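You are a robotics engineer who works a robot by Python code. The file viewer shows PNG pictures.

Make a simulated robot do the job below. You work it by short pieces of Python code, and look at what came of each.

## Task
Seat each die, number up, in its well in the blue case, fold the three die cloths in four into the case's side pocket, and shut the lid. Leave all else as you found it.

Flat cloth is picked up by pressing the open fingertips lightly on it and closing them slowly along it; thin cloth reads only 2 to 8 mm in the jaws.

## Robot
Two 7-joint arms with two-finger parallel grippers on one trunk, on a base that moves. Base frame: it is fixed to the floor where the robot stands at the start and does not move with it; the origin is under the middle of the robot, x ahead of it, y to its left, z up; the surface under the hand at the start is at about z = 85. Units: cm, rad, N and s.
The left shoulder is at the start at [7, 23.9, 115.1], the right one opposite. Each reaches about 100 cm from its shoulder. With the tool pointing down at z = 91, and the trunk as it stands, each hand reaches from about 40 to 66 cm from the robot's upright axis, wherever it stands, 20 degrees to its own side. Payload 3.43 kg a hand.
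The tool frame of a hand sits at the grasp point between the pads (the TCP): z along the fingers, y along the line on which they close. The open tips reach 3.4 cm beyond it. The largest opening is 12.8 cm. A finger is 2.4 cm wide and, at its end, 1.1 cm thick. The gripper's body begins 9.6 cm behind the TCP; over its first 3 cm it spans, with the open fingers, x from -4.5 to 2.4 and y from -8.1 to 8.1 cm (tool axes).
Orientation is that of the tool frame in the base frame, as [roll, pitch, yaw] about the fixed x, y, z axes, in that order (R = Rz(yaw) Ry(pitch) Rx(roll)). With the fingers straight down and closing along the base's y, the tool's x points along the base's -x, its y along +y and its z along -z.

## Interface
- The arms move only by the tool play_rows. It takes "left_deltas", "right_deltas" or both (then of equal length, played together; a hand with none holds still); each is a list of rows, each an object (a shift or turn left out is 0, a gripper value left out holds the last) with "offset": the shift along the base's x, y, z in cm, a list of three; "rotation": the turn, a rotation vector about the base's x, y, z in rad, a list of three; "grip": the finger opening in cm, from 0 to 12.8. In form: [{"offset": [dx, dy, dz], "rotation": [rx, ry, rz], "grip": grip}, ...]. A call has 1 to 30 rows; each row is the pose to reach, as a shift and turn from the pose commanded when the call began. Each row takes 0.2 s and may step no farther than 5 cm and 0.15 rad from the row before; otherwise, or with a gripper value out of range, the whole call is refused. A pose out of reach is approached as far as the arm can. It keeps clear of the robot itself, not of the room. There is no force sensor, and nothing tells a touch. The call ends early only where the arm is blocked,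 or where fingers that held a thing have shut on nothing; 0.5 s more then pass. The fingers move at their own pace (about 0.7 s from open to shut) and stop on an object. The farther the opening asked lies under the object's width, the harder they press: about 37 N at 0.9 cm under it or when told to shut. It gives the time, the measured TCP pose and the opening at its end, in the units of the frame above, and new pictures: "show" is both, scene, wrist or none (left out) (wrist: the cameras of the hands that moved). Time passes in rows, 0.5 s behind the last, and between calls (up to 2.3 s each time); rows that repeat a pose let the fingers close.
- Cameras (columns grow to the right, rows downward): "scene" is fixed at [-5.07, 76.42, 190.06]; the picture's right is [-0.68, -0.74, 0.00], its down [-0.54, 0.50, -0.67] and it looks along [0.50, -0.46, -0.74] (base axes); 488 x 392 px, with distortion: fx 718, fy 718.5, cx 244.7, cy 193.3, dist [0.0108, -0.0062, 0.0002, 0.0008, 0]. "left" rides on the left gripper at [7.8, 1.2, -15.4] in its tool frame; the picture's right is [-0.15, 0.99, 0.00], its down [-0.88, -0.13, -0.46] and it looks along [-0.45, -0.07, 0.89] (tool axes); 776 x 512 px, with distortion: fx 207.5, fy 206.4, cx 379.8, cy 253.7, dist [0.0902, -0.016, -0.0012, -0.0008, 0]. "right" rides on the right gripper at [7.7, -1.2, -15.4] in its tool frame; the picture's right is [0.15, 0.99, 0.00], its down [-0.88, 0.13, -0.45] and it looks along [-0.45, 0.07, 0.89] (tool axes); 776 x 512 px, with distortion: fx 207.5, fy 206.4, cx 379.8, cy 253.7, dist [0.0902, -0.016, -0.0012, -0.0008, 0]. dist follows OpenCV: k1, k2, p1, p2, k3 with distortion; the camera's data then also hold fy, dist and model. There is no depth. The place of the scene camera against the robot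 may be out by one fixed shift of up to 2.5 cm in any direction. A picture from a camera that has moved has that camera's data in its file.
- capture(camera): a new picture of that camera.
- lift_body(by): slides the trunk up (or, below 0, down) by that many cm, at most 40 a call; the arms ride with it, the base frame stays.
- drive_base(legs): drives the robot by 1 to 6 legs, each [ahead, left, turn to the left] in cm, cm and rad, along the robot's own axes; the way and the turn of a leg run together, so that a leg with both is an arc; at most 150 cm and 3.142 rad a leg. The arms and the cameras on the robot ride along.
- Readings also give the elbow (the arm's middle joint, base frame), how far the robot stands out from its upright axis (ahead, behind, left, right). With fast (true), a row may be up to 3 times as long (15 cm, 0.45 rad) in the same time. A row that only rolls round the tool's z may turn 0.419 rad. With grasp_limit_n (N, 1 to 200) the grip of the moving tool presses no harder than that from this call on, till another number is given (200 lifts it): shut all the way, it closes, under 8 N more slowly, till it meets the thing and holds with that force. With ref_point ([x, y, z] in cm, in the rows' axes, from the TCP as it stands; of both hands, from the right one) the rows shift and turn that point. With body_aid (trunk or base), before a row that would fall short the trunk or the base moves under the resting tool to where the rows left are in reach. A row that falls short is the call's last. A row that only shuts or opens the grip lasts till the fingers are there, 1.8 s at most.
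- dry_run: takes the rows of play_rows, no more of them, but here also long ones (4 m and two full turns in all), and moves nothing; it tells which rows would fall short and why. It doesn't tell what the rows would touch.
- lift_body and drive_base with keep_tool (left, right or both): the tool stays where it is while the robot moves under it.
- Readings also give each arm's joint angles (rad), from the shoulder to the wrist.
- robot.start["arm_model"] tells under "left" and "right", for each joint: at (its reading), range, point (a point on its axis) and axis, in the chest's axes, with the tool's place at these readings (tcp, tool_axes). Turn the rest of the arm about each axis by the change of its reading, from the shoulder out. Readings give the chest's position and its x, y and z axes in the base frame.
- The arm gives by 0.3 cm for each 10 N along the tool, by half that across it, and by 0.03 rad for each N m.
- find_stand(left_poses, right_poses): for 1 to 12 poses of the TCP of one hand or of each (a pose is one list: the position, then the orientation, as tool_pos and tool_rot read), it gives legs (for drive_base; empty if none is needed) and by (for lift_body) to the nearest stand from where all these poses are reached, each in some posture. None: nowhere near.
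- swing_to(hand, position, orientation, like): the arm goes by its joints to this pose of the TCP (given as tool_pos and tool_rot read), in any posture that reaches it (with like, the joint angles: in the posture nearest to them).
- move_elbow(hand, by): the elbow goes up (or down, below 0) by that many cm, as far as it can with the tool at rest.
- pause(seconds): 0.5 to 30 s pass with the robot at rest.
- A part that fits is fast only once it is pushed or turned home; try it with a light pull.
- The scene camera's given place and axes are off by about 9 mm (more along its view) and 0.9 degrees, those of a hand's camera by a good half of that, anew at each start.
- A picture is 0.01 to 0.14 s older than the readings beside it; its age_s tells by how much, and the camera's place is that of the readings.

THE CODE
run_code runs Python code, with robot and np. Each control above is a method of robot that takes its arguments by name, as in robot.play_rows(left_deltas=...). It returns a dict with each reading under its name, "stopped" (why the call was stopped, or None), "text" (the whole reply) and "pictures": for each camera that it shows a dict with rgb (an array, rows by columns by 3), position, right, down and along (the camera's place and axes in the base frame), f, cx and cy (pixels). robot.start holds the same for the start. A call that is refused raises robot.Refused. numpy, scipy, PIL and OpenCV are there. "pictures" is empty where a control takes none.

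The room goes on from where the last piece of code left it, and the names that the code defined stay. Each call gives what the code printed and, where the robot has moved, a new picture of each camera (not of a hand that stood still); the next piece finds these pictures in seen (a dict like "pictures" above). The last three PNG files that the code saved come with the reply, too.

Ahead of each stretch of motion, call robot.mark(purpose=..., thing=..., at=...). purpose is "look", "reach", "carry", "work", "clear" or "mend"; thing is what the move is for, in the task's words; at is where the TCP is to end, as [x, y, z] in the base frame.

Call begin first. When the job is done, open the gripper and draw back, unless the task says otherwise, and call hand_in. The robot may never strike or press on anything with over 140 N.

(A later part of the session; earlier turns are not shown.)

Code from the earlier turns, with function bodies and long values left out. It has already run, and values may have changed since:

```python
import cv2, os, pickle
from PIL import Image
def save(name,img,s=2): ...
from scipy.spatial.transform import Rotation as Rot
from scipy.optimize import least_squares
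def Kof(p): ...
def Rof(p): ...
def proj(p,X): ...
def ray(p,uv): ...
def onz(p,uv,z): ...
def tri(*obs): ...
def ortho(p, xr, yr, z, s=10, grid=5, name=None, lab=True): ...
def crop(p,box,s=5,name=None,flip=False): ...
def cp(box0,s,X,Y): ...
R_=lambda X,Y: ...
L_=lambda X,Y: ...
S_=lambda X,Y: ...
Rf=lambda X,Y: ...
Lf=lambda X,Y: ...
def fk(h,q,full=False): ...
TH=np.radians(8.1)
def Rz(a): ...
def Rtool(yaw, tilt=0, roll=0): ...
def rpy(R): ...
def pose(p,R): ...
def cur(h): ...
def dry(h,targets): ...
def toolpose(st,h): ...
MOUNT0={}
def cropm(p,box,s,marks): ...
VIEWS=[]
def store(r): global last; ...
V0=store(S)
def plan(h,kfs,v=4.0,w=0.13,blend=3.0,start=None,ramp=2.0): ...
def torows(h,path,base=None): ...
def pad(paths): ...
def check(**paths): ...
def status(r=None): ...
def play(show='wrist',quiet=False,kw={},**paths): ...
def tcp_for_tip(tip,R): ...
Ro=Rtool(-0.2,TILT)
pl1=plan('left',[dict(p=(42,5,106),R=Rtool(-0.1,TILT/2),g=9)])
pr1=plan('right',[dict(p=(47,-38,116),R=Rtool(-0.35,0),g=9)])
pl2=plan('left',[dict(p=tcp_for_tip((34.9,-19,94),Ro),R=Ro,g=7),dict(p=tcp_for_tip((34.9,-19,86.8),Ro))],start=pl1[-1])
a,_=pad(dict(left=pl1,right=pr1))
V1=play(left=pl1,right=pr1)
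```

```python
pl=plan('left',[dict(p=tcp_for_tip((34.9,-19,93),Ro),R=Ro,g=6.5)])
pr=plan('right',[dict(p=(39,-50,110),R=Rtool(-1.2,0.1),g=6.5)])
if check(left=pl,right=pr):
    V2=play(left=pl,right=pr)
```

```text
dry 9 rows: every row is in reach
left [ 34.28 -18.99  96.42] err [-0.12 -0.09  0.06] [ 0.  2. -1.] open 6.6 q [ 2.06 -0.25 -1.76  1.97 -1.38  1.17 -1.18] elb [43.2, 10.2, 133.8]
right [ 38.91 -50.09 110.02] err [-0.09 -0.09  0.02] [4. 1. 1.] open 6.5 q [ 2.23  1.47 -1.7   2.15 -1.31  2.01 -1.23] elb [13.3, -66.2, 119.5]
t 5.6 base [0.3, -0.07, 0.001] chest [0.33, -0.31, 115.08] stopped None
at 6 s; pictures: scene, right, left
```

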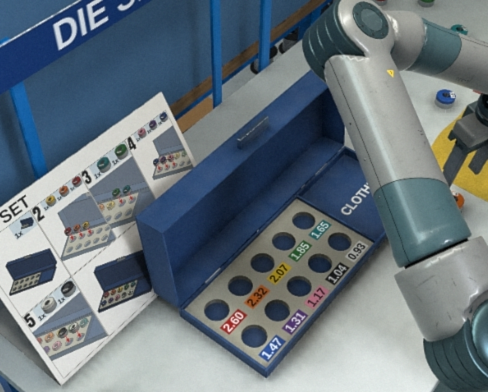

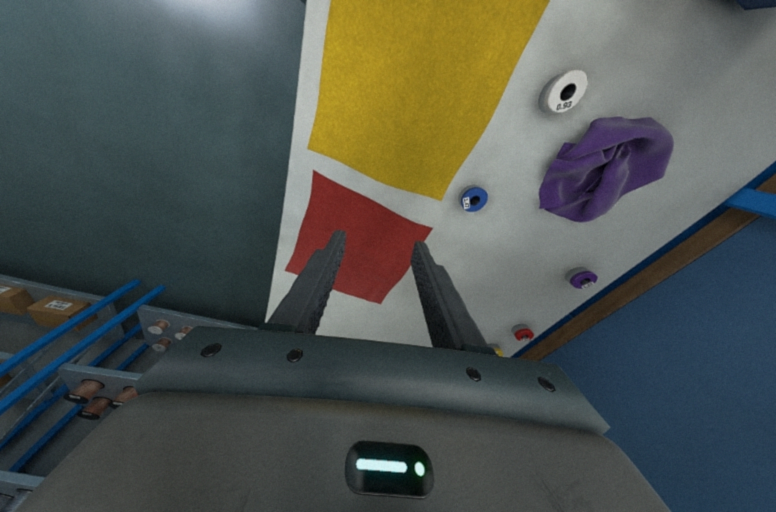

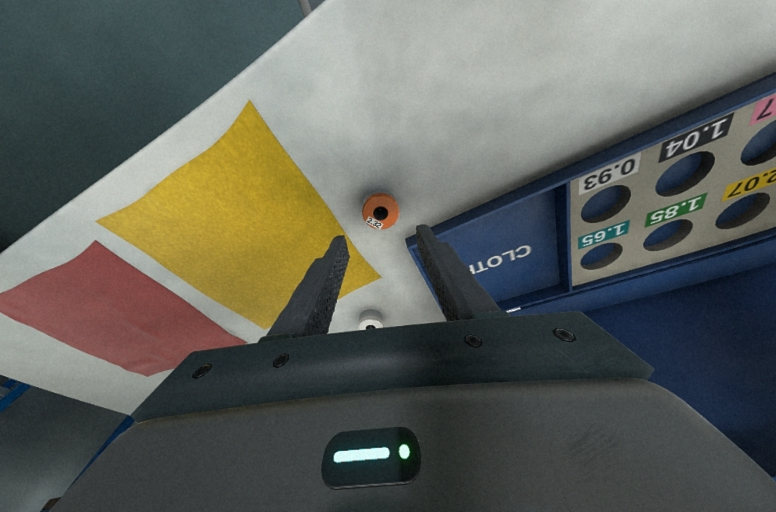

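```python
from scipy.ndimage import map_coordinates, gaussian_filter
for q in VIEWS:
    if q['h']!='scene':
        p,R=q['tcp'];pc,Rc=q['cmd']
        print(q['id'],q['h'],R.T@(q['position']-p),np.round(Rot.from_matrix((Rof(q)@R)@MOUNT0[q['h']][1].T).as_rotvec()*1000,1),'| cmd',Rc.T@(q['position']-pc),np.round(Rot.from_matrix((Rof(q)@Rc)@MOUNT0[q['h']][1].T).as_rotvec()*1000,1))
def lin(q):
    if 'lin' not in q: q['lin']=((q['rgb']/255.)**1.0).astype(np.float32)
    return q['lin']
def samp(img,uv):
    return np.stack([map_coordinates(img[...,c],[uv[...,1],uv[...,0]],order=1,mode='nearest') for c in range(img.shape[2])],-1)
ANG=np.linspace(0,2*np.pi,48,endpoint=False)
def circ(c,r,ang=ANG,R=None):
    d=np.stack([np.cos(ang),np.sin(ang),0*ang],-1)*r
    if R is not None: d=d@R.T
    return np.asarray(c)+d
def edgepts(q,cam,c,r,wv,rng=3.0,ang=ANG,thr=0.04,R=None):
    """edge points along a circle; wv: colour weights, response = outward gradient (None: magnitude)"""
    uv=proj(cam,circ(c,r,ang,R));uv2=proj(cam,circ(c,r,ang+0.01,R));uo=proj(cam,circ(c,r*1.02,ang,R))
    t=uv2-uv;n=np.stack([t[:,1],-t[:,0]],1);n/=np.linalg.norm(n,axis=1,keepdims=True)+1e-9
    n*=np.sign(((uo-uv)*n).sum(1))[:,None]
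    ss=np.arange(-rng-1,rng+1.01,0.25)
    tt=np.stack([-n[:,1],n[:,0]],1)
    pr=sum(samp(lin(q),uv[:,None]+o*tt[:,None]+ss[None,:,None]*n[:,None]) for o in(-.7,0,.7))/3
    pr=gaussian_filter(pr,(0,2.0,0));g=np.gradient(pr,0.25,axis=1)
    g=np.linalg.norm(g,axis=2) if wv is None else g@np.asarray(wv,float)
    i=np.argmax(g[:,4:-4],1)+4;k=np.arange(len(i))
    a,b,cc=g[k,i-1],g[k,i],g[k,i+1];den=a-2*b+cc
    d=np.clip(0.5*(a-cc)/np.where(np.abs(den)<1e-9,-1e-9,den),-1,1)
    H,W=q['rgb'].shape[:2]
    ok=(b>thr)&(i>4)&(i<len(ss)-5)&(uv[:,0]>5)&(uv[:,0]<W-6)&(uv[:,1]>5)&(uv[:,1]<H-6)
    e=uv+(ss[i]+0.25*d)[:,None]*n
    return e[ok],n[ok],ang[ok],b[ok]
WN={'red':(1,0),'orange':(1,1),'yellow':(1,2),'green':(1,3),'teal':(1,4),'blue':(0,0),'purple':(0,1),'pink':(0,2),'black':(0,3),'white':(0,4)}
tray=np.array([45.44,18.39,87.25,TH,8.2,6.5,2.2])  # centre, yaw, row pitch, column pitch, radius
def wellc(n,t=None):
    t=tray if t is None else t;i,j=WN[n]
    return t[:3]+Rz(t[3])@np.array([(i-.5)*t[4],(2-j)*t[5],0])
def occl(q,uv):
    """pixels hidden by own fingers or gripper body"""
    if q['h']=='scene': return np.zeros(len(uv),bool)
    h=q['h'];o=q['open']/2
    cam=dict(q);cam.update(position=MNT[h][0],right=MNT[h][1][0],down=MNT[h][1][1],along=MNT[h][1][2])
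    m=np.zeros((512,776),np.uint8)
    for s in(-1,1):
        X=np.array([[x,s*y,z] for x in(-1.45,1.45) for y,z in((o-.15,3.6),(o+1.3,3.6),(o-.15,-10),(o+2.4,-10),(o+2.0,-1))])
        cv2.fillConvexPoly(m,cv2.convexHull(np.round(proj(cam,X)).astype(np.int32)),1)
    m[312:]=1
    u=np.clip(np.round(uv).astype(int),0,[775,511]);return m[u[:,1],u[:,0]]>0
MNT={h:(MOUNT0[h][0].copy()+np.array([.8 if h=='right' else .4,0,0]),MOUNT0[h][1]) for h in MOUNT0}
def drawpts(q,pts,box=None,s=3,col=(0,255,0),extra=None):
    if box is None:
        a=np.concatenate(pts);box=(max(0,int(a[:,0].min())-12),max(0,int(a[:,1].min())-12),min(q['rgb'].shape[1],int(a[:,0].max())+12),min(q['rgb'].shape[0],int(a[:,1].max())+12))
    im=cv2.resize(q['rgb'][box[1]:box[3],box[0]:box[2]],None,fx=s,fy=s,interpolation=cv2.INTER_CUBIC)
    for P,c in ((pts,col),(extra or [],(255,0,0))):
        for e in P:
            for uv in e: cv2.circle(im,(int(round((uv[0]-box[0]+.5)*s-.5)),int(round((uv[1]-box[1]+.5)*s-.5))),1,c,-1)
    return im
def tile(ims,name,W=1500):
    x=y=hh=0;pos=[]
    for im in ims:
        if x+im.shape[1]>W and x>0: x=0;y+=hh;hh=0
        pos.append((x,y));x+=im.shape[1];hh=max(hh,im.shape[0])
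    out=np.zeros((y+hh,max(p[0]+im.shape[1] for p,im in zip(pos,ims)),3),np.uint8)
    for (x,y),im in zip(pos,ims): out[y:y+im.shape[0],x:x+im.shape[1]]=im
    Image.fromarray(out).save(name)
def find_wells(q,cam,t=None,names=None,search=1.2):
    """coarse 2D search, then edge points of each well"""
    t=(tray if t is None else t).copy();names=names or list(WN)
    g=gaussian_filter(lin(q)[...,:2].mean(2),0.8)[...,None]
    C=np.array([wellc(n,t) for n in names]);best=(-9,0,0)
    A=np.concatenate([circ(c,t[6]-.25,ANG[::2]) for c in C]);B=np.concatenate([circ(c,t[6]+.25,ANG[::2]) for c in C])
    u=proj(cam,B);m=~occl(q,u)&(u[:,0]>5)&(u[:,0]<q['rgb'].shape[1]-6)&(u[:,1]>5)
    if m.sum()<10: return {}
    for dx in np.arange(-search,search+.01,.15):
        for dy in np.arange(-search,search+.01,.15):
            d=np.array([dx,dy,0]);sc=(samp(g,proj(cam,B[m]+d))-samp(g,proj(cam,A[m]+d))).mean()
            if sc>best[0]: best=(sc,dx,dy)
    out={}
    for n,c in zip(names,C):
        e,nn,a,b=edgepts(q,cam,c+[best[1],best[2],0],t[6],(.6,.4,0),2.5,thr=0.025)
        k=~occl(q,e)
        if k.sum()>=14: out[n]=(e[k],nn[k])
    return out
ims=[]
for q in VIEWS:
    if q['h']=='scene' or q is V2['right']: continue
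    q['wells']=find_wells(q,q)
    print(q['id'],{k:len(v[0]) for k,v in q['wells'].items()})
    ims.append(drawpts(q,[v[0] for v in q['wells'].values()],s=3))
tile(ims,'a.png')
```

```text
1 right [  7.64  -1.26 -15.41] [0. 0. 0.] | cmd [  7.64  -1.26 -15.41] [0. 0. 0.]
2 left [  7.81   1.02 -15.38] [0. 0. 0.] | cmd [  7.81   1.02 -15.38] [0. 0. 0.]
3 right [  7.61  -1.24 -15.41] [ 0.4 -1.5 -0.4] | cmd [  7.8   -1.34 -15.49] [1.9 0.9 3.5]
4 left [  7.78   1.   -15.4 ] [-1.7 -0.6  0.3] | cmd [  7.9    0.82 -15.56] [-2.3 -3.9 -1. ]
5 right [  7.62  -1.09 -15.38] [ 2.9 -0.1 -0.8] | cmd [  7.51  -1.23 -15.43] [-1.  -1.8 -0. ]
6 left [  7.77   1.01 -15.38] [-0.1 -1.1  0.3] | cmd [  7.83   0.91 -15.47] [-2.  -0.2  0.1]
1 {'red': 48, 'orange': 48, 'yellow': 48, 'green': 48, 'teal': 48, 'blue': 48, 'purple': 48, 'pink': 48, 'black': 48, 'white': 48}
2 {'red': 48, 'orange': 48, 'yellow': 48, 'green': 48, 'teal': 48, 'blue': 48, 'purple': 48, 'pink': 48, 'black': 48, 'white': 48}
3 {'orange': 28, 'yellow': 48, 'green': 48, 'teal': 48, 'pink': 44, 'black': 48, 'white': 48}
4 {'red': 48, 'orange': 48, 'yellow': 48, 'green': 25, 'teal': 48, 'blue': 48, 'purple': 48, 'pink': 48, 'black': 48, 'white': 48}
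6 {'yellow': 48, 'green': 48, 'teal': 48, 'pink': 22, 'black': 48, 'white': 48}
at 6 s; pictures: a.png
```

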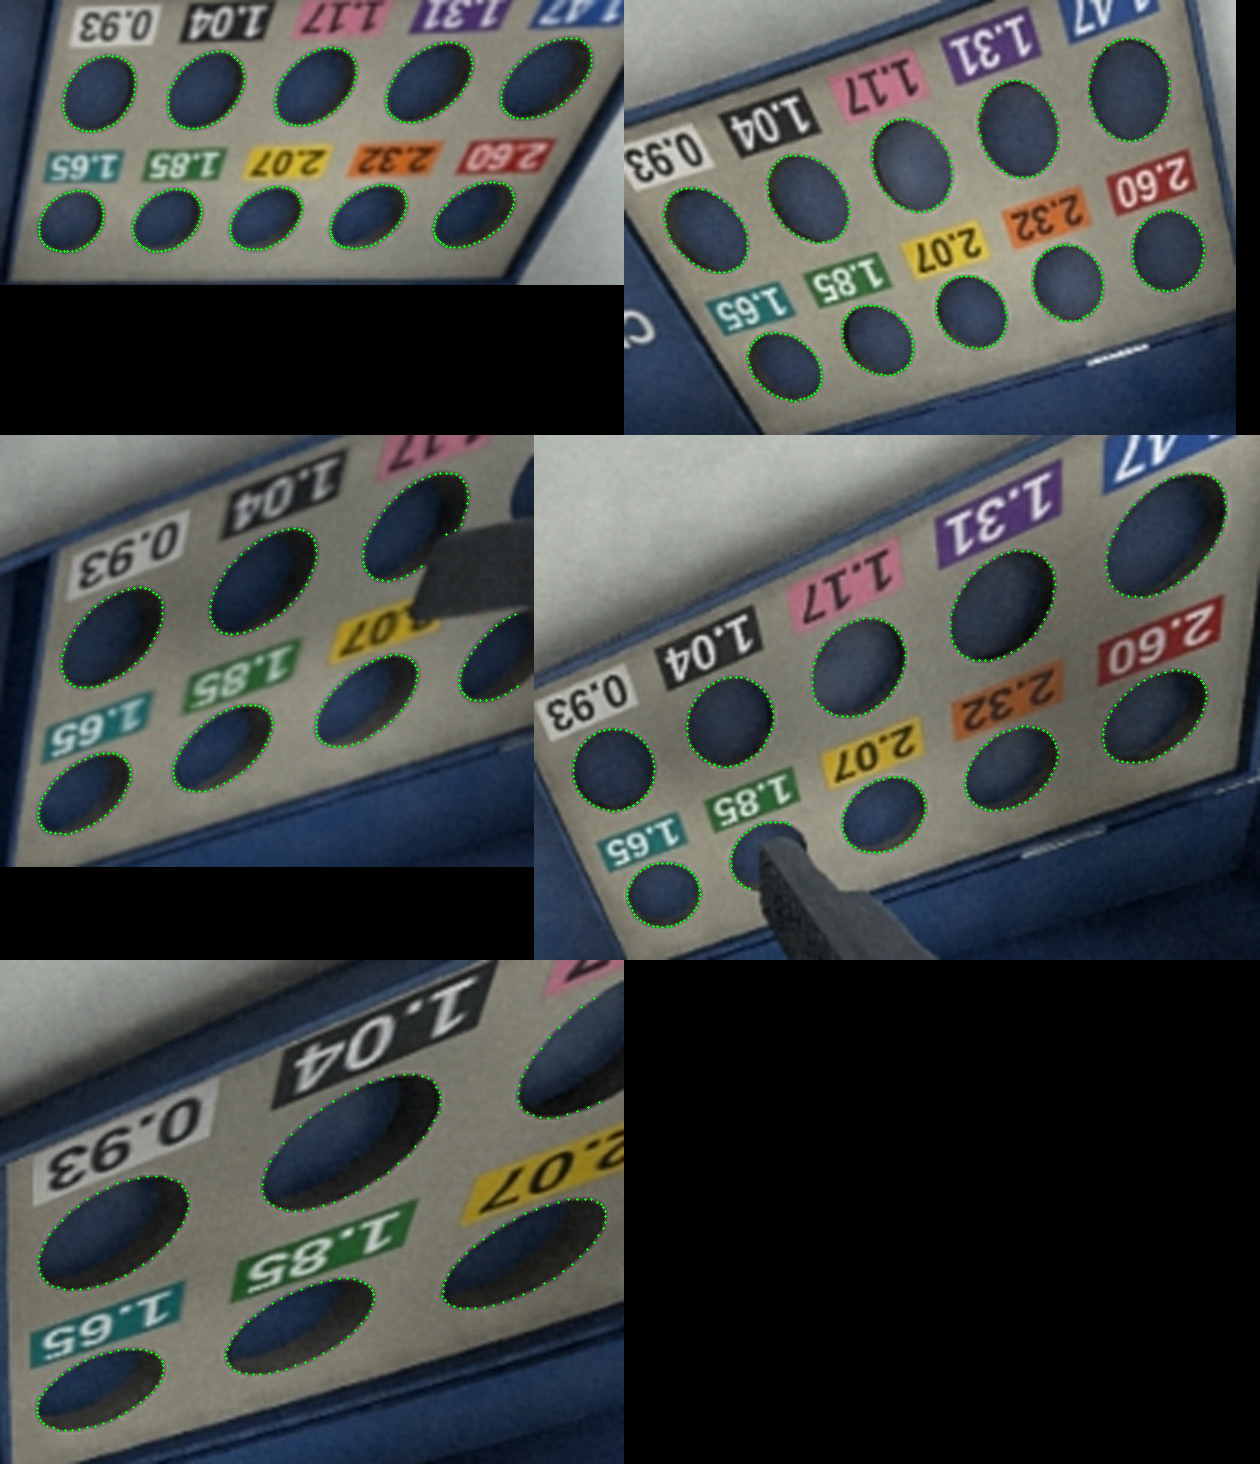

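```python
def bright(q,g=0.6):
    r=dict(q);r['rgb']=(255*(q['rgb']/255.)**g).astype(np.uint8);return r
tile([crop(bright(V2['left']),(305,185,455,300),10)],'a.png')
tile([crop(bright(V2['right']),(305,215,455,300),10),crop(bright(V1['right']),(305,215,455,275),10)],'b.png')
tile([crop(V2['right'],(520,55,690,235),8)],'c.png')
```

```text
at 6 s; pictures: a.png, b.png, c.png
```

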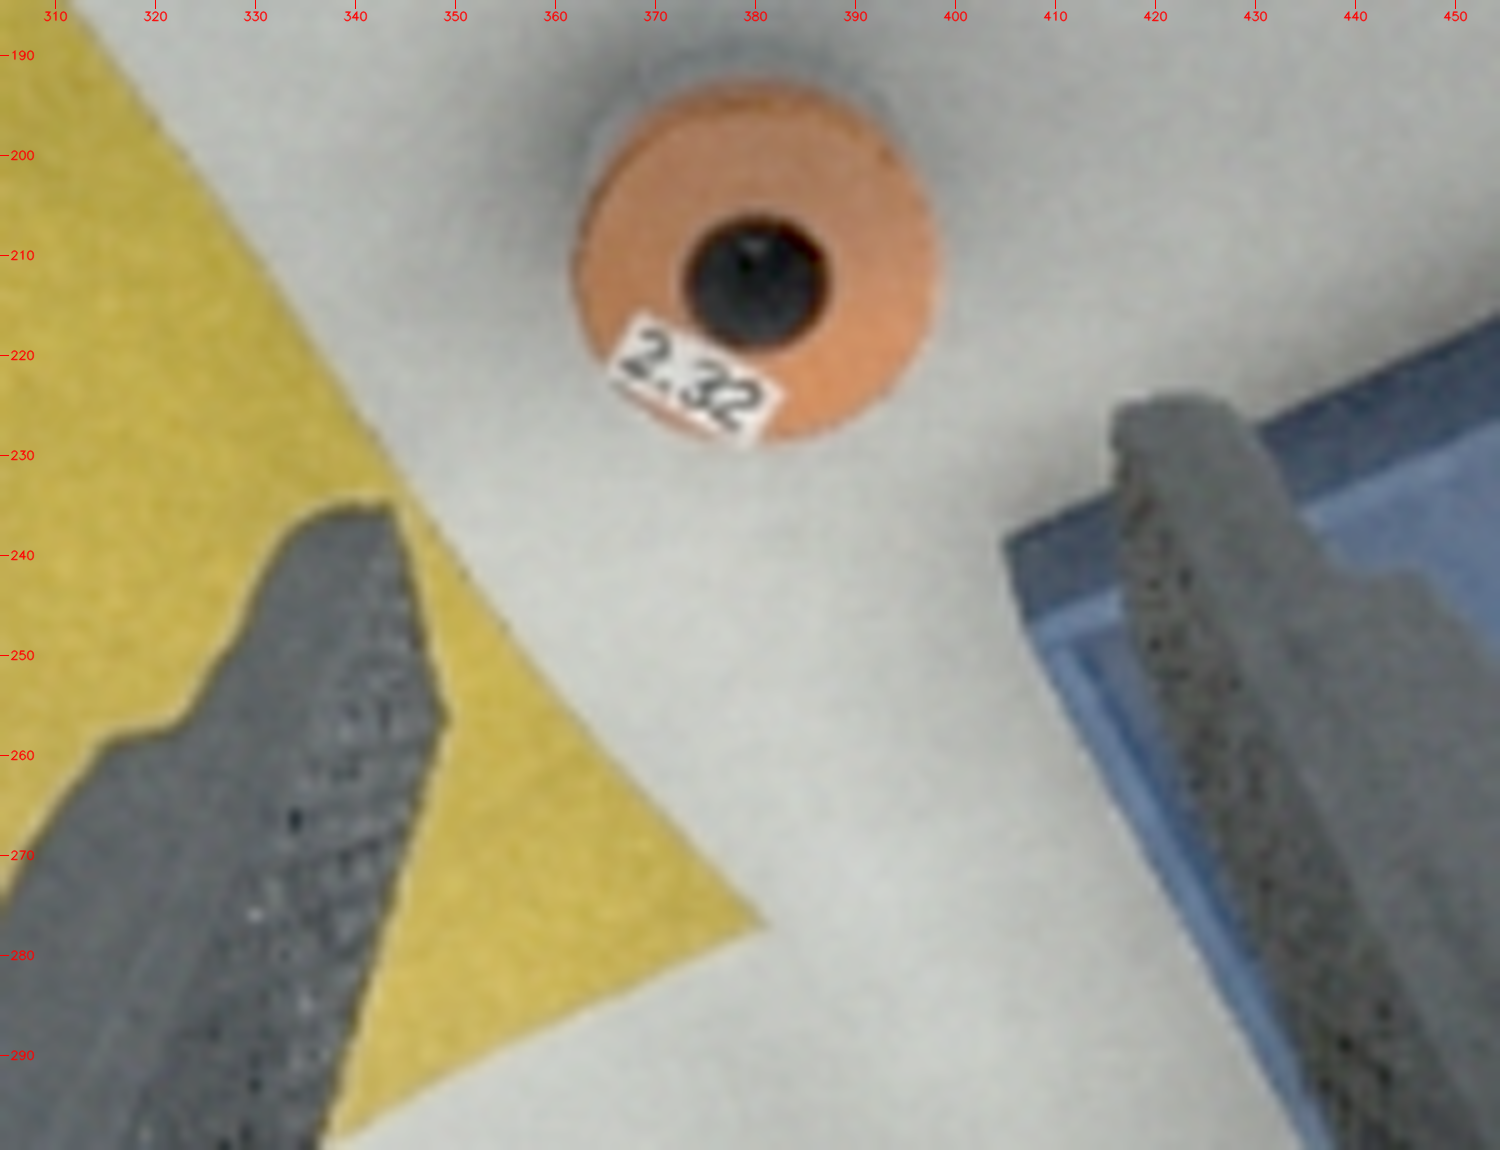

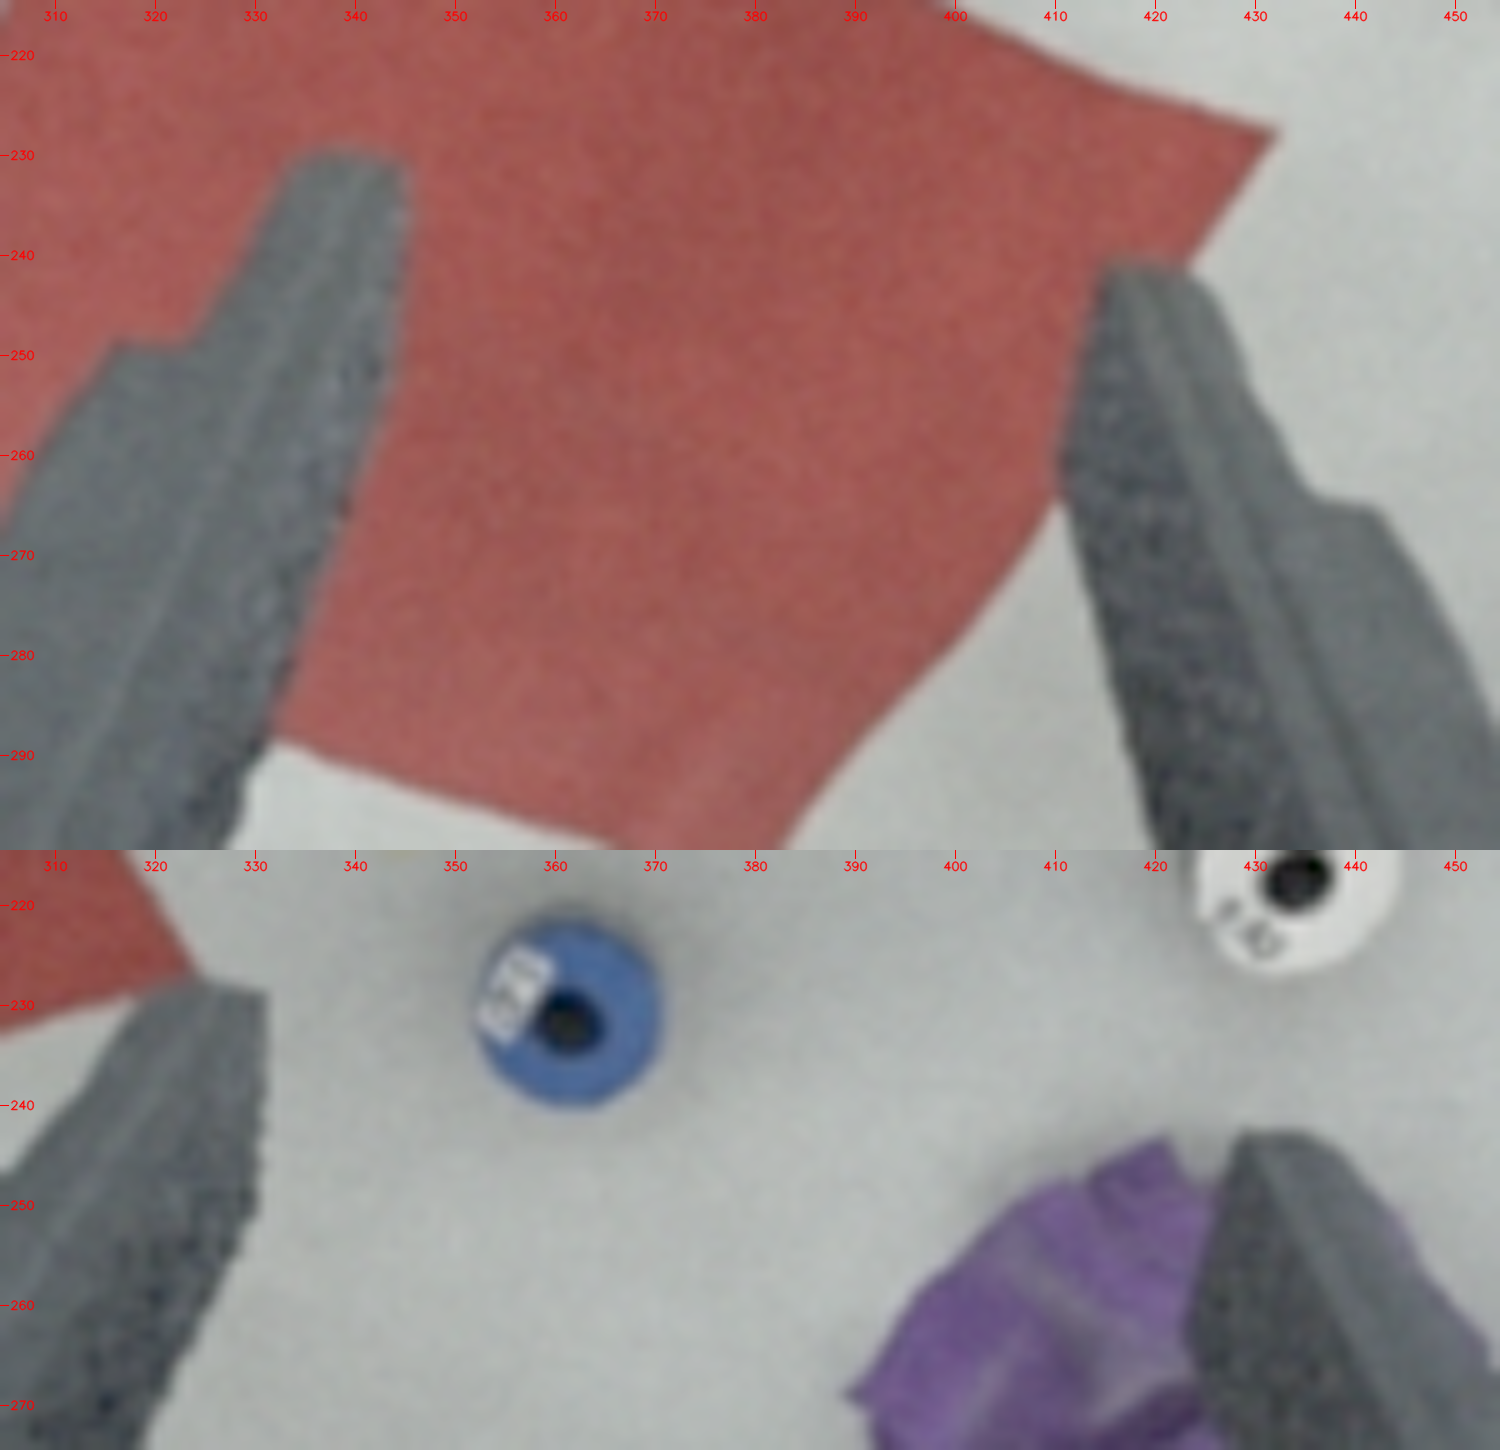

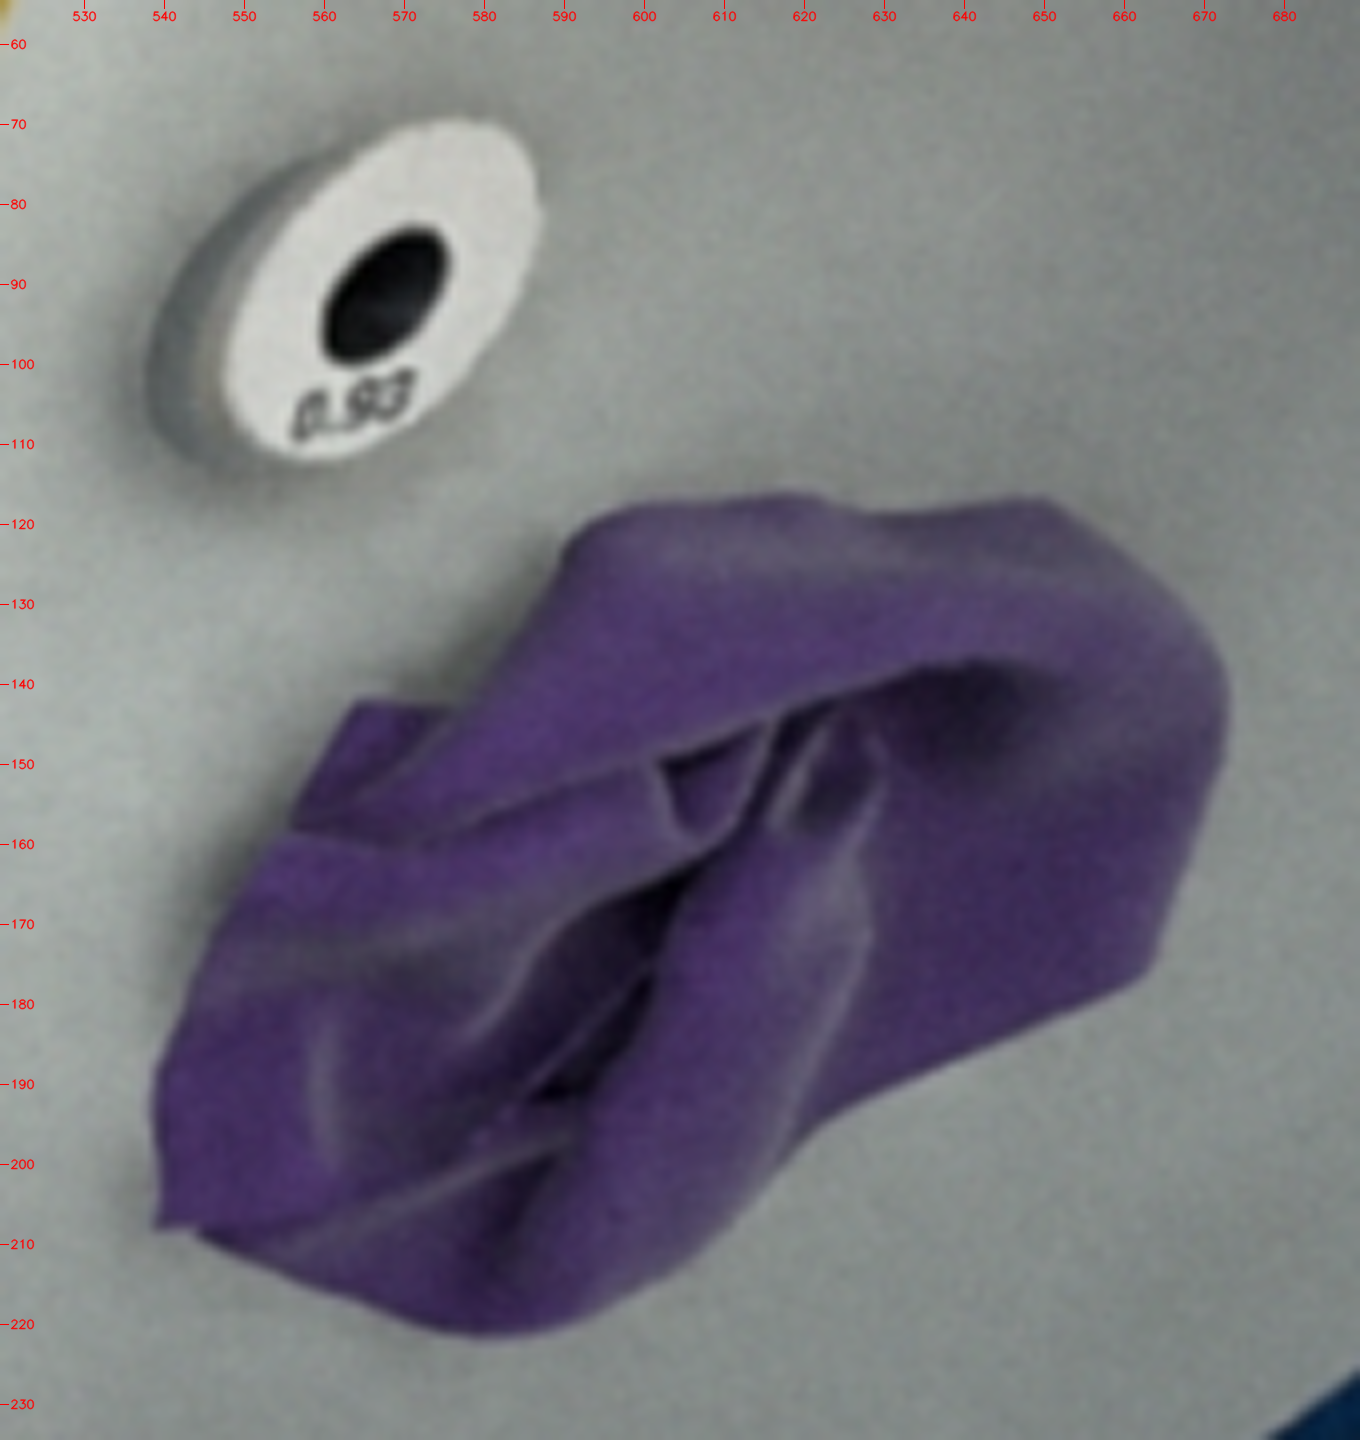

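```python
TIPS={'left':[(12.79,-1,1,311.5,239),(12.79,-1,-1,318.5,261),(12.79,1,1,450,220.5),(6.6,-1,1,343.5,234.85),(6.6,-1,-1,349.5,256.3),(6.6,1,1,415.85,225.35)],
'right':[(12.79,-1,1,311.2,226),(12.79,-1,-1,311.2,248),(12.79,1,1,447.5,244.7),(12.79,1,-1,440,264.5),(6.5,-1,1,345.35,231.05),(6.5,-1,-1,344.35,253.05),(6.5,1,1,414.85,240.55),(6.5,1,-1,410.05,261.05),
 (9.17,-1,1,331.25,228.55),(9.17,-1,-1,330.45,250.55),(9.17,1,1,428.55,242.45),(9.17,1,-1,422.85,263.05)]}
# nominal mounts: mean over views
for h in ('left','right'):
    qs=[q for q in VIEWS if q['h']==h]
    MOUNT0[h]=(np.mean([q['tcp'][1].T@(q['position']-q['tcp'][0]) for q in qs],0),Rot.from_matrix([Rof(q)@q['tcp'][1] for q in qs]).mean().as_matrix())
CORR={'left':np.zeros(6),'right':np.zeros(6),'scene':np.zeros(6)}
def mk(q,pos,R):
    c={k:q[k] for k in ('f','fy','cx','cy','dist','rgb')};c.update(position=pos,right=R[0],down=R[1],along=R[2]);return c
def camof(q,corr=None,nz=None):
    c=CORR[q['h']] if corr is None else corr
    if nz is None: nz=q.get('nz',np.zeros(6))
    R=Rof(q);pos=q['position']+R.T@c[:3]+nz[:3]
    return mk(q,pos,Rot.from_rotvec(c[3:]).as_matrix()@R@Rot.from_rotvec(nz[3:]).as_matrix().T)
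def mountof(h,c=None):
    c=CORR[h] if c is None else c;t,R=MOUNT0[h]
    return t+R.T@c[:3],Rot.from_rotvec(c[3:]).as_matrix()@R
def circres(cam,e,n,c,r,R=None):
    d=ray(cam,e);nz=np.array([0,0,1.]) if R is None else R[:,2]
    X=cam['position']+d*(((c-cam['position'])@nz)/(d@nz))[:,None]
    v=X-c;v=v/np.linalg.norm(v,axis=1,keepdims=True)*r
    return ((e-proj(cam,c+v))*n).sum(1)
DIE={'orange':np.array([34.9,-19.0]),'white':np.array([54.6,-27.5]),'blue':np.array([54.8,-43.6]),'black':np.array([45.4,55.65])}
dg=np.array([87.7,2.1,0.85])  # top z, radius, bore radius
def find_die(q,cam,xy,z=None,search=1.2,R=None):
    z=dg[0] if z is None else z
    g=gaussian_filter(lin(q).max(2),0.7)[...,None];c=np.r_[xy,z];best=(-9,0,0)
    u=proj(cam,c)
    if not(10<u[0]<q['rgb'].shape[1]-10 and 8<u[1]<q['rgb'].shape[0]-8): return None
    A=circ(c,dg[2]*.6,ANG[::3],R);B=circ(c,dg[2]*1.4,ANG[::3],R)
    for dx in np.arange(-search,search+.01,.1):
        for dy in np.arange(-search,search+.01,.1):
            d=np.array([dx,dy,0]);sc=np.median(samp(g,proj(cam,B+d))-samp(g,proj(cam,A+d)))
            if sc>best[0]: best=(sc,dx,dy)
    c=c+[best[1],best[2],0]
    e,n,a,b=edgepts(q,cam,c,dg[2],(.33,.33,.33),1.5,ANG[::2],0.01,R)
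    if len(e)>6:
        s=least_squares(lambda x:circres(cam,e,n,np.r_[x[:2],z],x[2],R),np.r_[c[:2],dg[2]],loss='cauchy',f_scale=.3);c=np.r_[s.x[:2],z]
    e2,n2,a2,b2=edgepts(q,cam,c,dg[1],None,1.5,ANG,0.025,R)
    dirs=circ([0,0,0],1,a2,R);vw=c-cam['position'];vw/=np.linalg.norm(vw)
    k=(dirs@vw>-0.03)
    return dict(hole=(e,n),rim=(e2[k],n2[k]),c=c)
ims=[]
for q in VIEWS:
    if q['h']=='scene': continue
    q['dies']={}
    for nm in ('orange','white','blue'):
        u=proj(q,np.r_[DIE[nm],dg[0]])
        if occl(q,u[None])[0]: continue
        d=find_die(q,q,DIE[nm])
        if d is None: continue
        q['dies'][nm]=d;print(q['id'],nm,d['c'])
        ims.append(drawpts(q,[d['hole'][0],d['rim'][0]],s=5))
tile(ims,'a.png')
```

```text
1 orange [ 35.14 -18.99  87.7 ]
1 white [ 54.88 -27.75  87.7 ]
1 blue [ 54.96 -43.96  87.7 ]
2 orange [ 34.54 -19.17  87.7 ]
2 white [ 54.34 -28.52  87.7 ]
2 blue [ 54.38 -45.02  87.7 ]
3 orange [ 35.08 -19.13  87.7 ]
3 white [ 54.85 -27.95  87.7 ]
3 blue [ 54.94 -44.2   87.7 ]
4 orange [ 34.58 -19.23  87.7 ]
4 white [ 54.58 -28.5   87.7 ]
4 blue [ 54.61 -45.12  87.7 ]
5 white [ 54.6  -28.32  87.7 ]
5 blue [ 54.66 -44.67  87.7 ]
6 orange [ 34.68 -19.05  87.7 ]
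at 6 s; pictures: a.png
```

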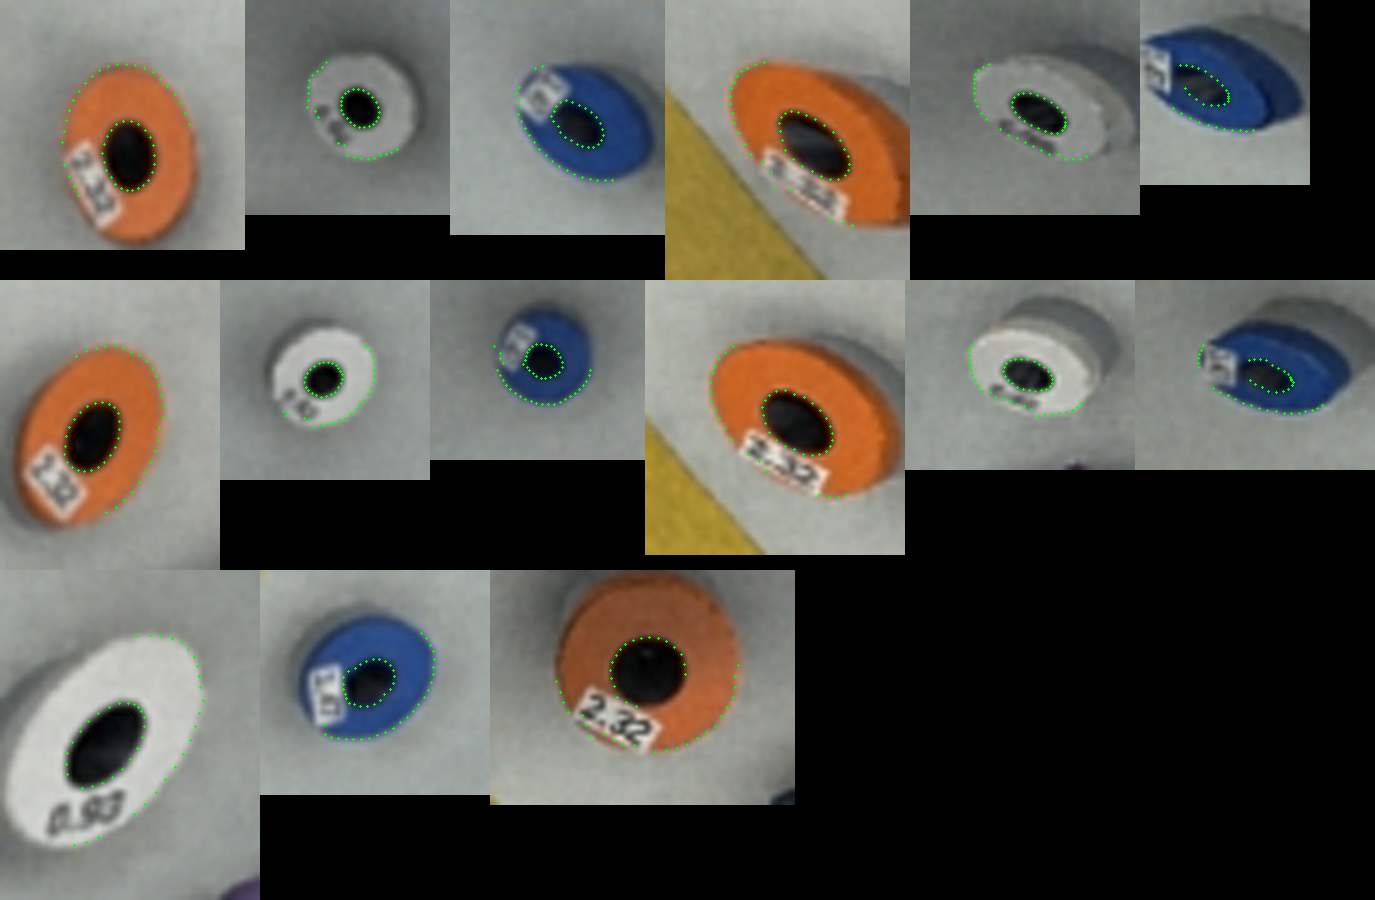

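```python
def bundle(views,usetips=True,apply=True,verbose=True):
    global tray,dg
    dn=sorted({n for q in views for n in q.get('dies',{})})
    x0=np.r_[CORR['left'],CORR['right'],tray,dg,np.concatenate([DIE[n] for n in dn]),np.zeros(6*len(views)),0,1.15,3.4]
    def un(x):
        C={'left':x[:6],'right':x[6:12]};t=x[12:19];g=x[19:22];D={n:x[22+2*i:24+2*i] for i,n in enumerate(dn)}
        return C,t,g,D,x[22+2*len(dn):-3].reshape(-1,6),x[-3:]
    def f(x,parts=False):
        C,t,g,D,N,tp=un(x);r=[];pr=[]
        for q,nz in zip(views,N):
            cam=camof(q,C[q['h']],nz);rr=[]
            for n,(e,nn) in q.get('wells',{}).items(): rr.append(circres(cam,e[::2],nn[::2],wellc(n,t),t[6]))
            for n,d in q.get('dies',{}).items():
                c=np.r_[D[n],g[0]]
                if len(d['hole'][0]): rr.append(circres(cam,*d['hole'],c,g[2]))
                if len(d['rim'][0]): rr.append(circres(cam,*d['rim'],c,g[1]))
            rr=np.concatenate(rr)
            if parts: print(q['id'],q['h'],'rms %.2f med %.2f'%(np.sqrt((rr**2).mean()),np.median(np.abs(rr))),nz[:3],np.round(nz[3:]*1000,1))
            r.append(np.sign(rr)*np.sqrt(np.log1p((rr/.4)**2))*0.8)
            pr+=[nz[:3]/0.05,nz[3:]/0.0012]
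        for h in C:
            pr+=[C[h][:3]/0.5,C[h][3:]/0.01]
            if usetips:
                cam=mk(V0[h],*mountof(h,C[h]));T=np.array(TIPS[h])
                e=proj(cam,np.stack([tp[0]+T[:,2]*tp[1],T[:,1]*T[:,0]/2,0*T[:,0]+tp[2]],1))-T[:,3:]
                if parts: print(h,'tips',np.round(e,1).tolist())
                pr.append(e.ravel()/0.7)
        pr.append([tp[0]/.3,(tp[1]-1.2)/.1,(tp[2]-3.4)/.05])
        return np.concatenate(r+pr)
    s=least_squares(f,x0,x_scale='jac',max_nfev=25)
    C,t,g,D,N,tp=un(s.x);sd=np.sqrt(np.diag(np.linalg.inv(s.jac.T@s.jac)))
    if verbose:
        f(s.x,True)
        for i,h in enumerate(C): print(h,C[h][:3],np.round(C[h][3:]*1000,1),'sd',sd[6*i:6*i+3],np.round(sd[6*i+3:6*i+6]*1000,1))
        print('tray',np.round(t,3).tolist(),sd[12:19]);print('die',g,sd[19:22],D,'tips',tp)
    if apply:
        CORR.update({h:C[h].copy() for h in C});tray=t.copy();dg=g.copy();DIE.update({n:v.copy() for n,v in D.items()})
        for q,nz in zip(views,N): q['nz']=nz.copy()
        for h in C: MNT[h]=mountof(h)
hv=[q for q in VIEWS if q['h']!='scene']
bundle(hv,usetips=False,apply=False)
bundle(hv)
```

```text
1 right rms 0.22 med 0.13 [-0.01 -0.01 -0.01] [ 0.1 -0.1  0.1]
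2 left rms 0.23 med 0.09 [0.01 0.01 0.  ] [-0.1  0.2  0. ]
3 right rms 0.22 med 0.11 [ 0.01  0.01 -0.01] [-0.5  0.2 -0.2]
4 left rms 0.22 med 0.08 [ 0. -0. -0.] [ 0.  -0.1 -0. ]
5 right rms 0.23 med 0.13 [0.   0.   0.02] [ 0.2 -0.3  0.1]
6 left rms 0.29 med 0.10 [-0.01 -0.   -0.  ] [0.1 0.2 0.1]
left [-0.08  0.29  0.14] [-14.9  -2.3   3.9] sd [0.12 0.23 0.28] [1.2 1.2 1.6]
right [ 0.18 -0.64 -0.42] [2.9 3.7 0.8] sd [0.1  0.21 0.3 ] [1.6 1.4 1.8]
tray [45.084, 18.376, 87.154, 0.143, 8.195, 6.504, 2.207] [0.13 0.12 0.33 0.   0.01 0.01 0.  ]
die [87.86  2.1   0.84] [0.33 0.01 0.01] {'blue': array([ 54.29, -44.07]), 'orange': array([ 34.5 , -19.06]), 'white': array([ 54.2 , -27.83])} tips [0.  1.2 3.4]
1 right rms 0.22 med 0.13 [0.01 0.   0.01] [ 0.2 -0.6  0.1]
2 left rms 0.23 med 0.09 [0.02 0.   0.  ] [-0.1 -0.   0. ]
3 right rms 0.22 med 0.11 [ 0.03  0.01 -0.  ] [-0.5 -0.2 -0.2]
4 left rms 0.22 med 0.08 [-0.   -0.02 -0.01] [-0.1 -0.  -0.1]
5 right rms 0.24 med 0.14 [-0.02  0.02  0.02] [0.6 0.1 0.3]
6 left rms 0.29 med 0.10 [-0.03 -0.02 -0.01] [-0.   0.5  0.1]
left tips [[-0.0, 0.1], [-0.3, -0.5], [0.6, 0.1], [0.8, 0.1], [-0.1, 0.3], [-0.3, 0.1]]
right tips [[0.0, -0.3], [0.2, 0.1], [-0.3, 0.1], [0.3, 0.7], [0.7, -0.3], [-0.0, -0.6], [-0.2, -0.2], [-0.6, 0.1], [0.2, 0.1], [0.0, 0.1], [-0.1, -0.2], [-0.3, -0.2]]
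left [-0.04 -0.15  0.69] [-14.8  -3.3   4.8] sd [0.04 0.09 0.09] [1.2 1.1 1.2]
right [ 0.23 -1.06  0.2 ] [3.  2.9 1.6] sd [0.03 0.1  0.08] [1.6 1.2 1.1]
tray [44.992, 18.447, 86.453, 0.144, 8.194, 6.504, 2.206] [0.11 0.05 0.09 0.   0.01 0.01 0.  ]
die [87.15  2.1   0.84] [0.09 0.01 0.01] {'blue': array([ 54.27, -43.97]), 'orange': array([ 34.46, -18.99]), 'white': array([ 54.17, -27.75])} tips [0.   1.15 3.38]
at 6 s; pictures: none, as the robot has not moved
```

```python
import inspect
def ov(q,circs,box,s):
    cam=camof(q);im=crop(bright(q,.7),box,s)
    for (c,r,col) in circs:
        for uv in proj(cam,circ(c,r)): cv2.circle(im,(int(round((uv[0]-box[0]+.5)*s-.5)),int(round((uv[1]-box[1]+.5)*s-.5))),1,col,-1)
    return im
ims=[ov(V0['left'],[(np.r_[DIE['orange'],dg[0]-d],2.1,c) for d,c in((0,(0,255,0)),(1,(0,0,255)),(2.5,(255,0,0)))],(25,90,100,140),10),
 ov(V2['right'],[(np.r_[DIE['white'],dg[0]-d],2.1,c) for d,c in((0,(0,255,0)),(1,(0,0,255)),(2.5,(255,0,0)))],(525,65,600,120),10),
 ov(V2['left'],[(wellc(n)-[0,0,d],2.2,c) for n in WN for d,c in((0,(0,255,0)),(1.2,(255,0,0)))],(575,145,725,235),10)]
tile(ims,'a.png')
# depth scans
def scan(q,c,r,ds,near,wv=None):
    cam=camof(q);out=[]
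    for d in ds:
        cc=c-[0,0,d];vw=(cc-cam['position'])[:2];a0=np.arctan2(vw[1],vw[0])+(np.pi if near else 0)
        ang=a0+np.linspace(-.7,.7,25)
        A=samp(lin(q),proj(cam,circ(cc+[0,0,.12],r,ang)));B=samp(lin(q),proj(cam,circ(cc-[0,0,.12],r,ang)))
        out.append(np.linalg.norm((A-B).mean(0)))
    out=np.array(out);i=[k for k in range(1,len(ds)-1) if out[k]>out[k-1] and out[k]>out[k+1]]
    return [(round(ds[k],2),round(float(out[k]),3)) for k in sorted(i,key=lambda k:-out[k])[:3]]
for q,n in((V0['left'],'orange'),(V2['right'],'white'),(V0['left'],'white'),(V1['left'],'blue'),(V1['left'],'white')):
    print('die',n,scan(q,np.r_[DIE[n],dg[0]],2.1,np.arange(.3,3.5,.05),True))
for q,n in((V2['left'],'black'),(V2['left'],'yellow'),(V2['left'],'green'),(V1['right'],'black'),(V1['left'],'blue')):
    print('well',n,scan(q,wellc(n),2.2,np.arange(.4,2.5,.05),False))
for h in TIPS:
    T=np.array(TIPS[h]);cam=mk(V0[h],*mountof(h))
    for o in sorted(set(T[:,0])):
        t=T[(T[:,0]==o)&(T[:,2]==1)];X=onz(cam,t[:,3:],3.38);print(h,o,X.tolist(),'gap',X[:,1].max()-X[:,1].min())
```

```text
die orange [(np.float64(0.9), 0.23), (np.float64(2.35), 0.091), (np.float64(3.05), 0.078)]
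die white [(np.float64(2.4), 0.111), (np.float64(1.05), 0.076)]
die white [(np.float64(0.9), 0.172), (np.float64(2.4), 0.093), (np.float64(3.1), 0.046)]
die blue [(np.float64(0.85), 0.216), (np.float64(2.35), 0.152), (np.float64(3.15), 0.039)]
die white [(np.float64(2.35), 0.148), (np.float64(0.9), 0.122), (np.float64(3.3), 0.038)]
well black [(np.float64(1.1), 0.076), (np.float64(1.75), 0.052), (np.float64(0.5), 0.023)]
well yellow [(np.float64(1.1), 0.049), (np.float64(0.6), 0.029), (np.float64(0.45), 0.028)]
well green [(np.float64(1.05), 0.065)]
well black [(np.float64(1.1), 0.047), (np.float64(1.6), 0.02), (np.float64(2.05), 0.018)]
well blue [(np.float64(1.05), 0.035), (np.float64(1.3), 0.035), (np.float64(1.5), 0.033)]
left 6.6 [[1.165787291474726, -3.37132032642828, 3.380000000000001], [1.1541236512819824, 3.3279426316576703, 3.380000000000001]] gap 6.69926295808595
left 12.79 [[1.1585784410278324, -6.389018105371967, 3.380000000000001], [1.1649561133966468, 6.3457324211448265, 3.380000000000001]] gap 12.734750526516795
right 6.5 [[1.109257058339419, -3.3106620266803772, 3.379999999999999], [1.1317051129982865, 3.276172428474143, 3.379999999999999]] gap 6.58683445515452
right 9.17 [[1.1563171427253662, -4.602605477127915, 3.379999999999999], [1.12853788230227, 4.600881327909643, 3.379999999999999]] gap 9.203486805037556
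right 12.79 [[1.121768773080606, -6.397174053085148, 3.379999999999999], [1.1601607645896097, 6.424445429386772, 3.379999999999999]] gap 12.82161948247192
at 6 s; pictures: a.png
```

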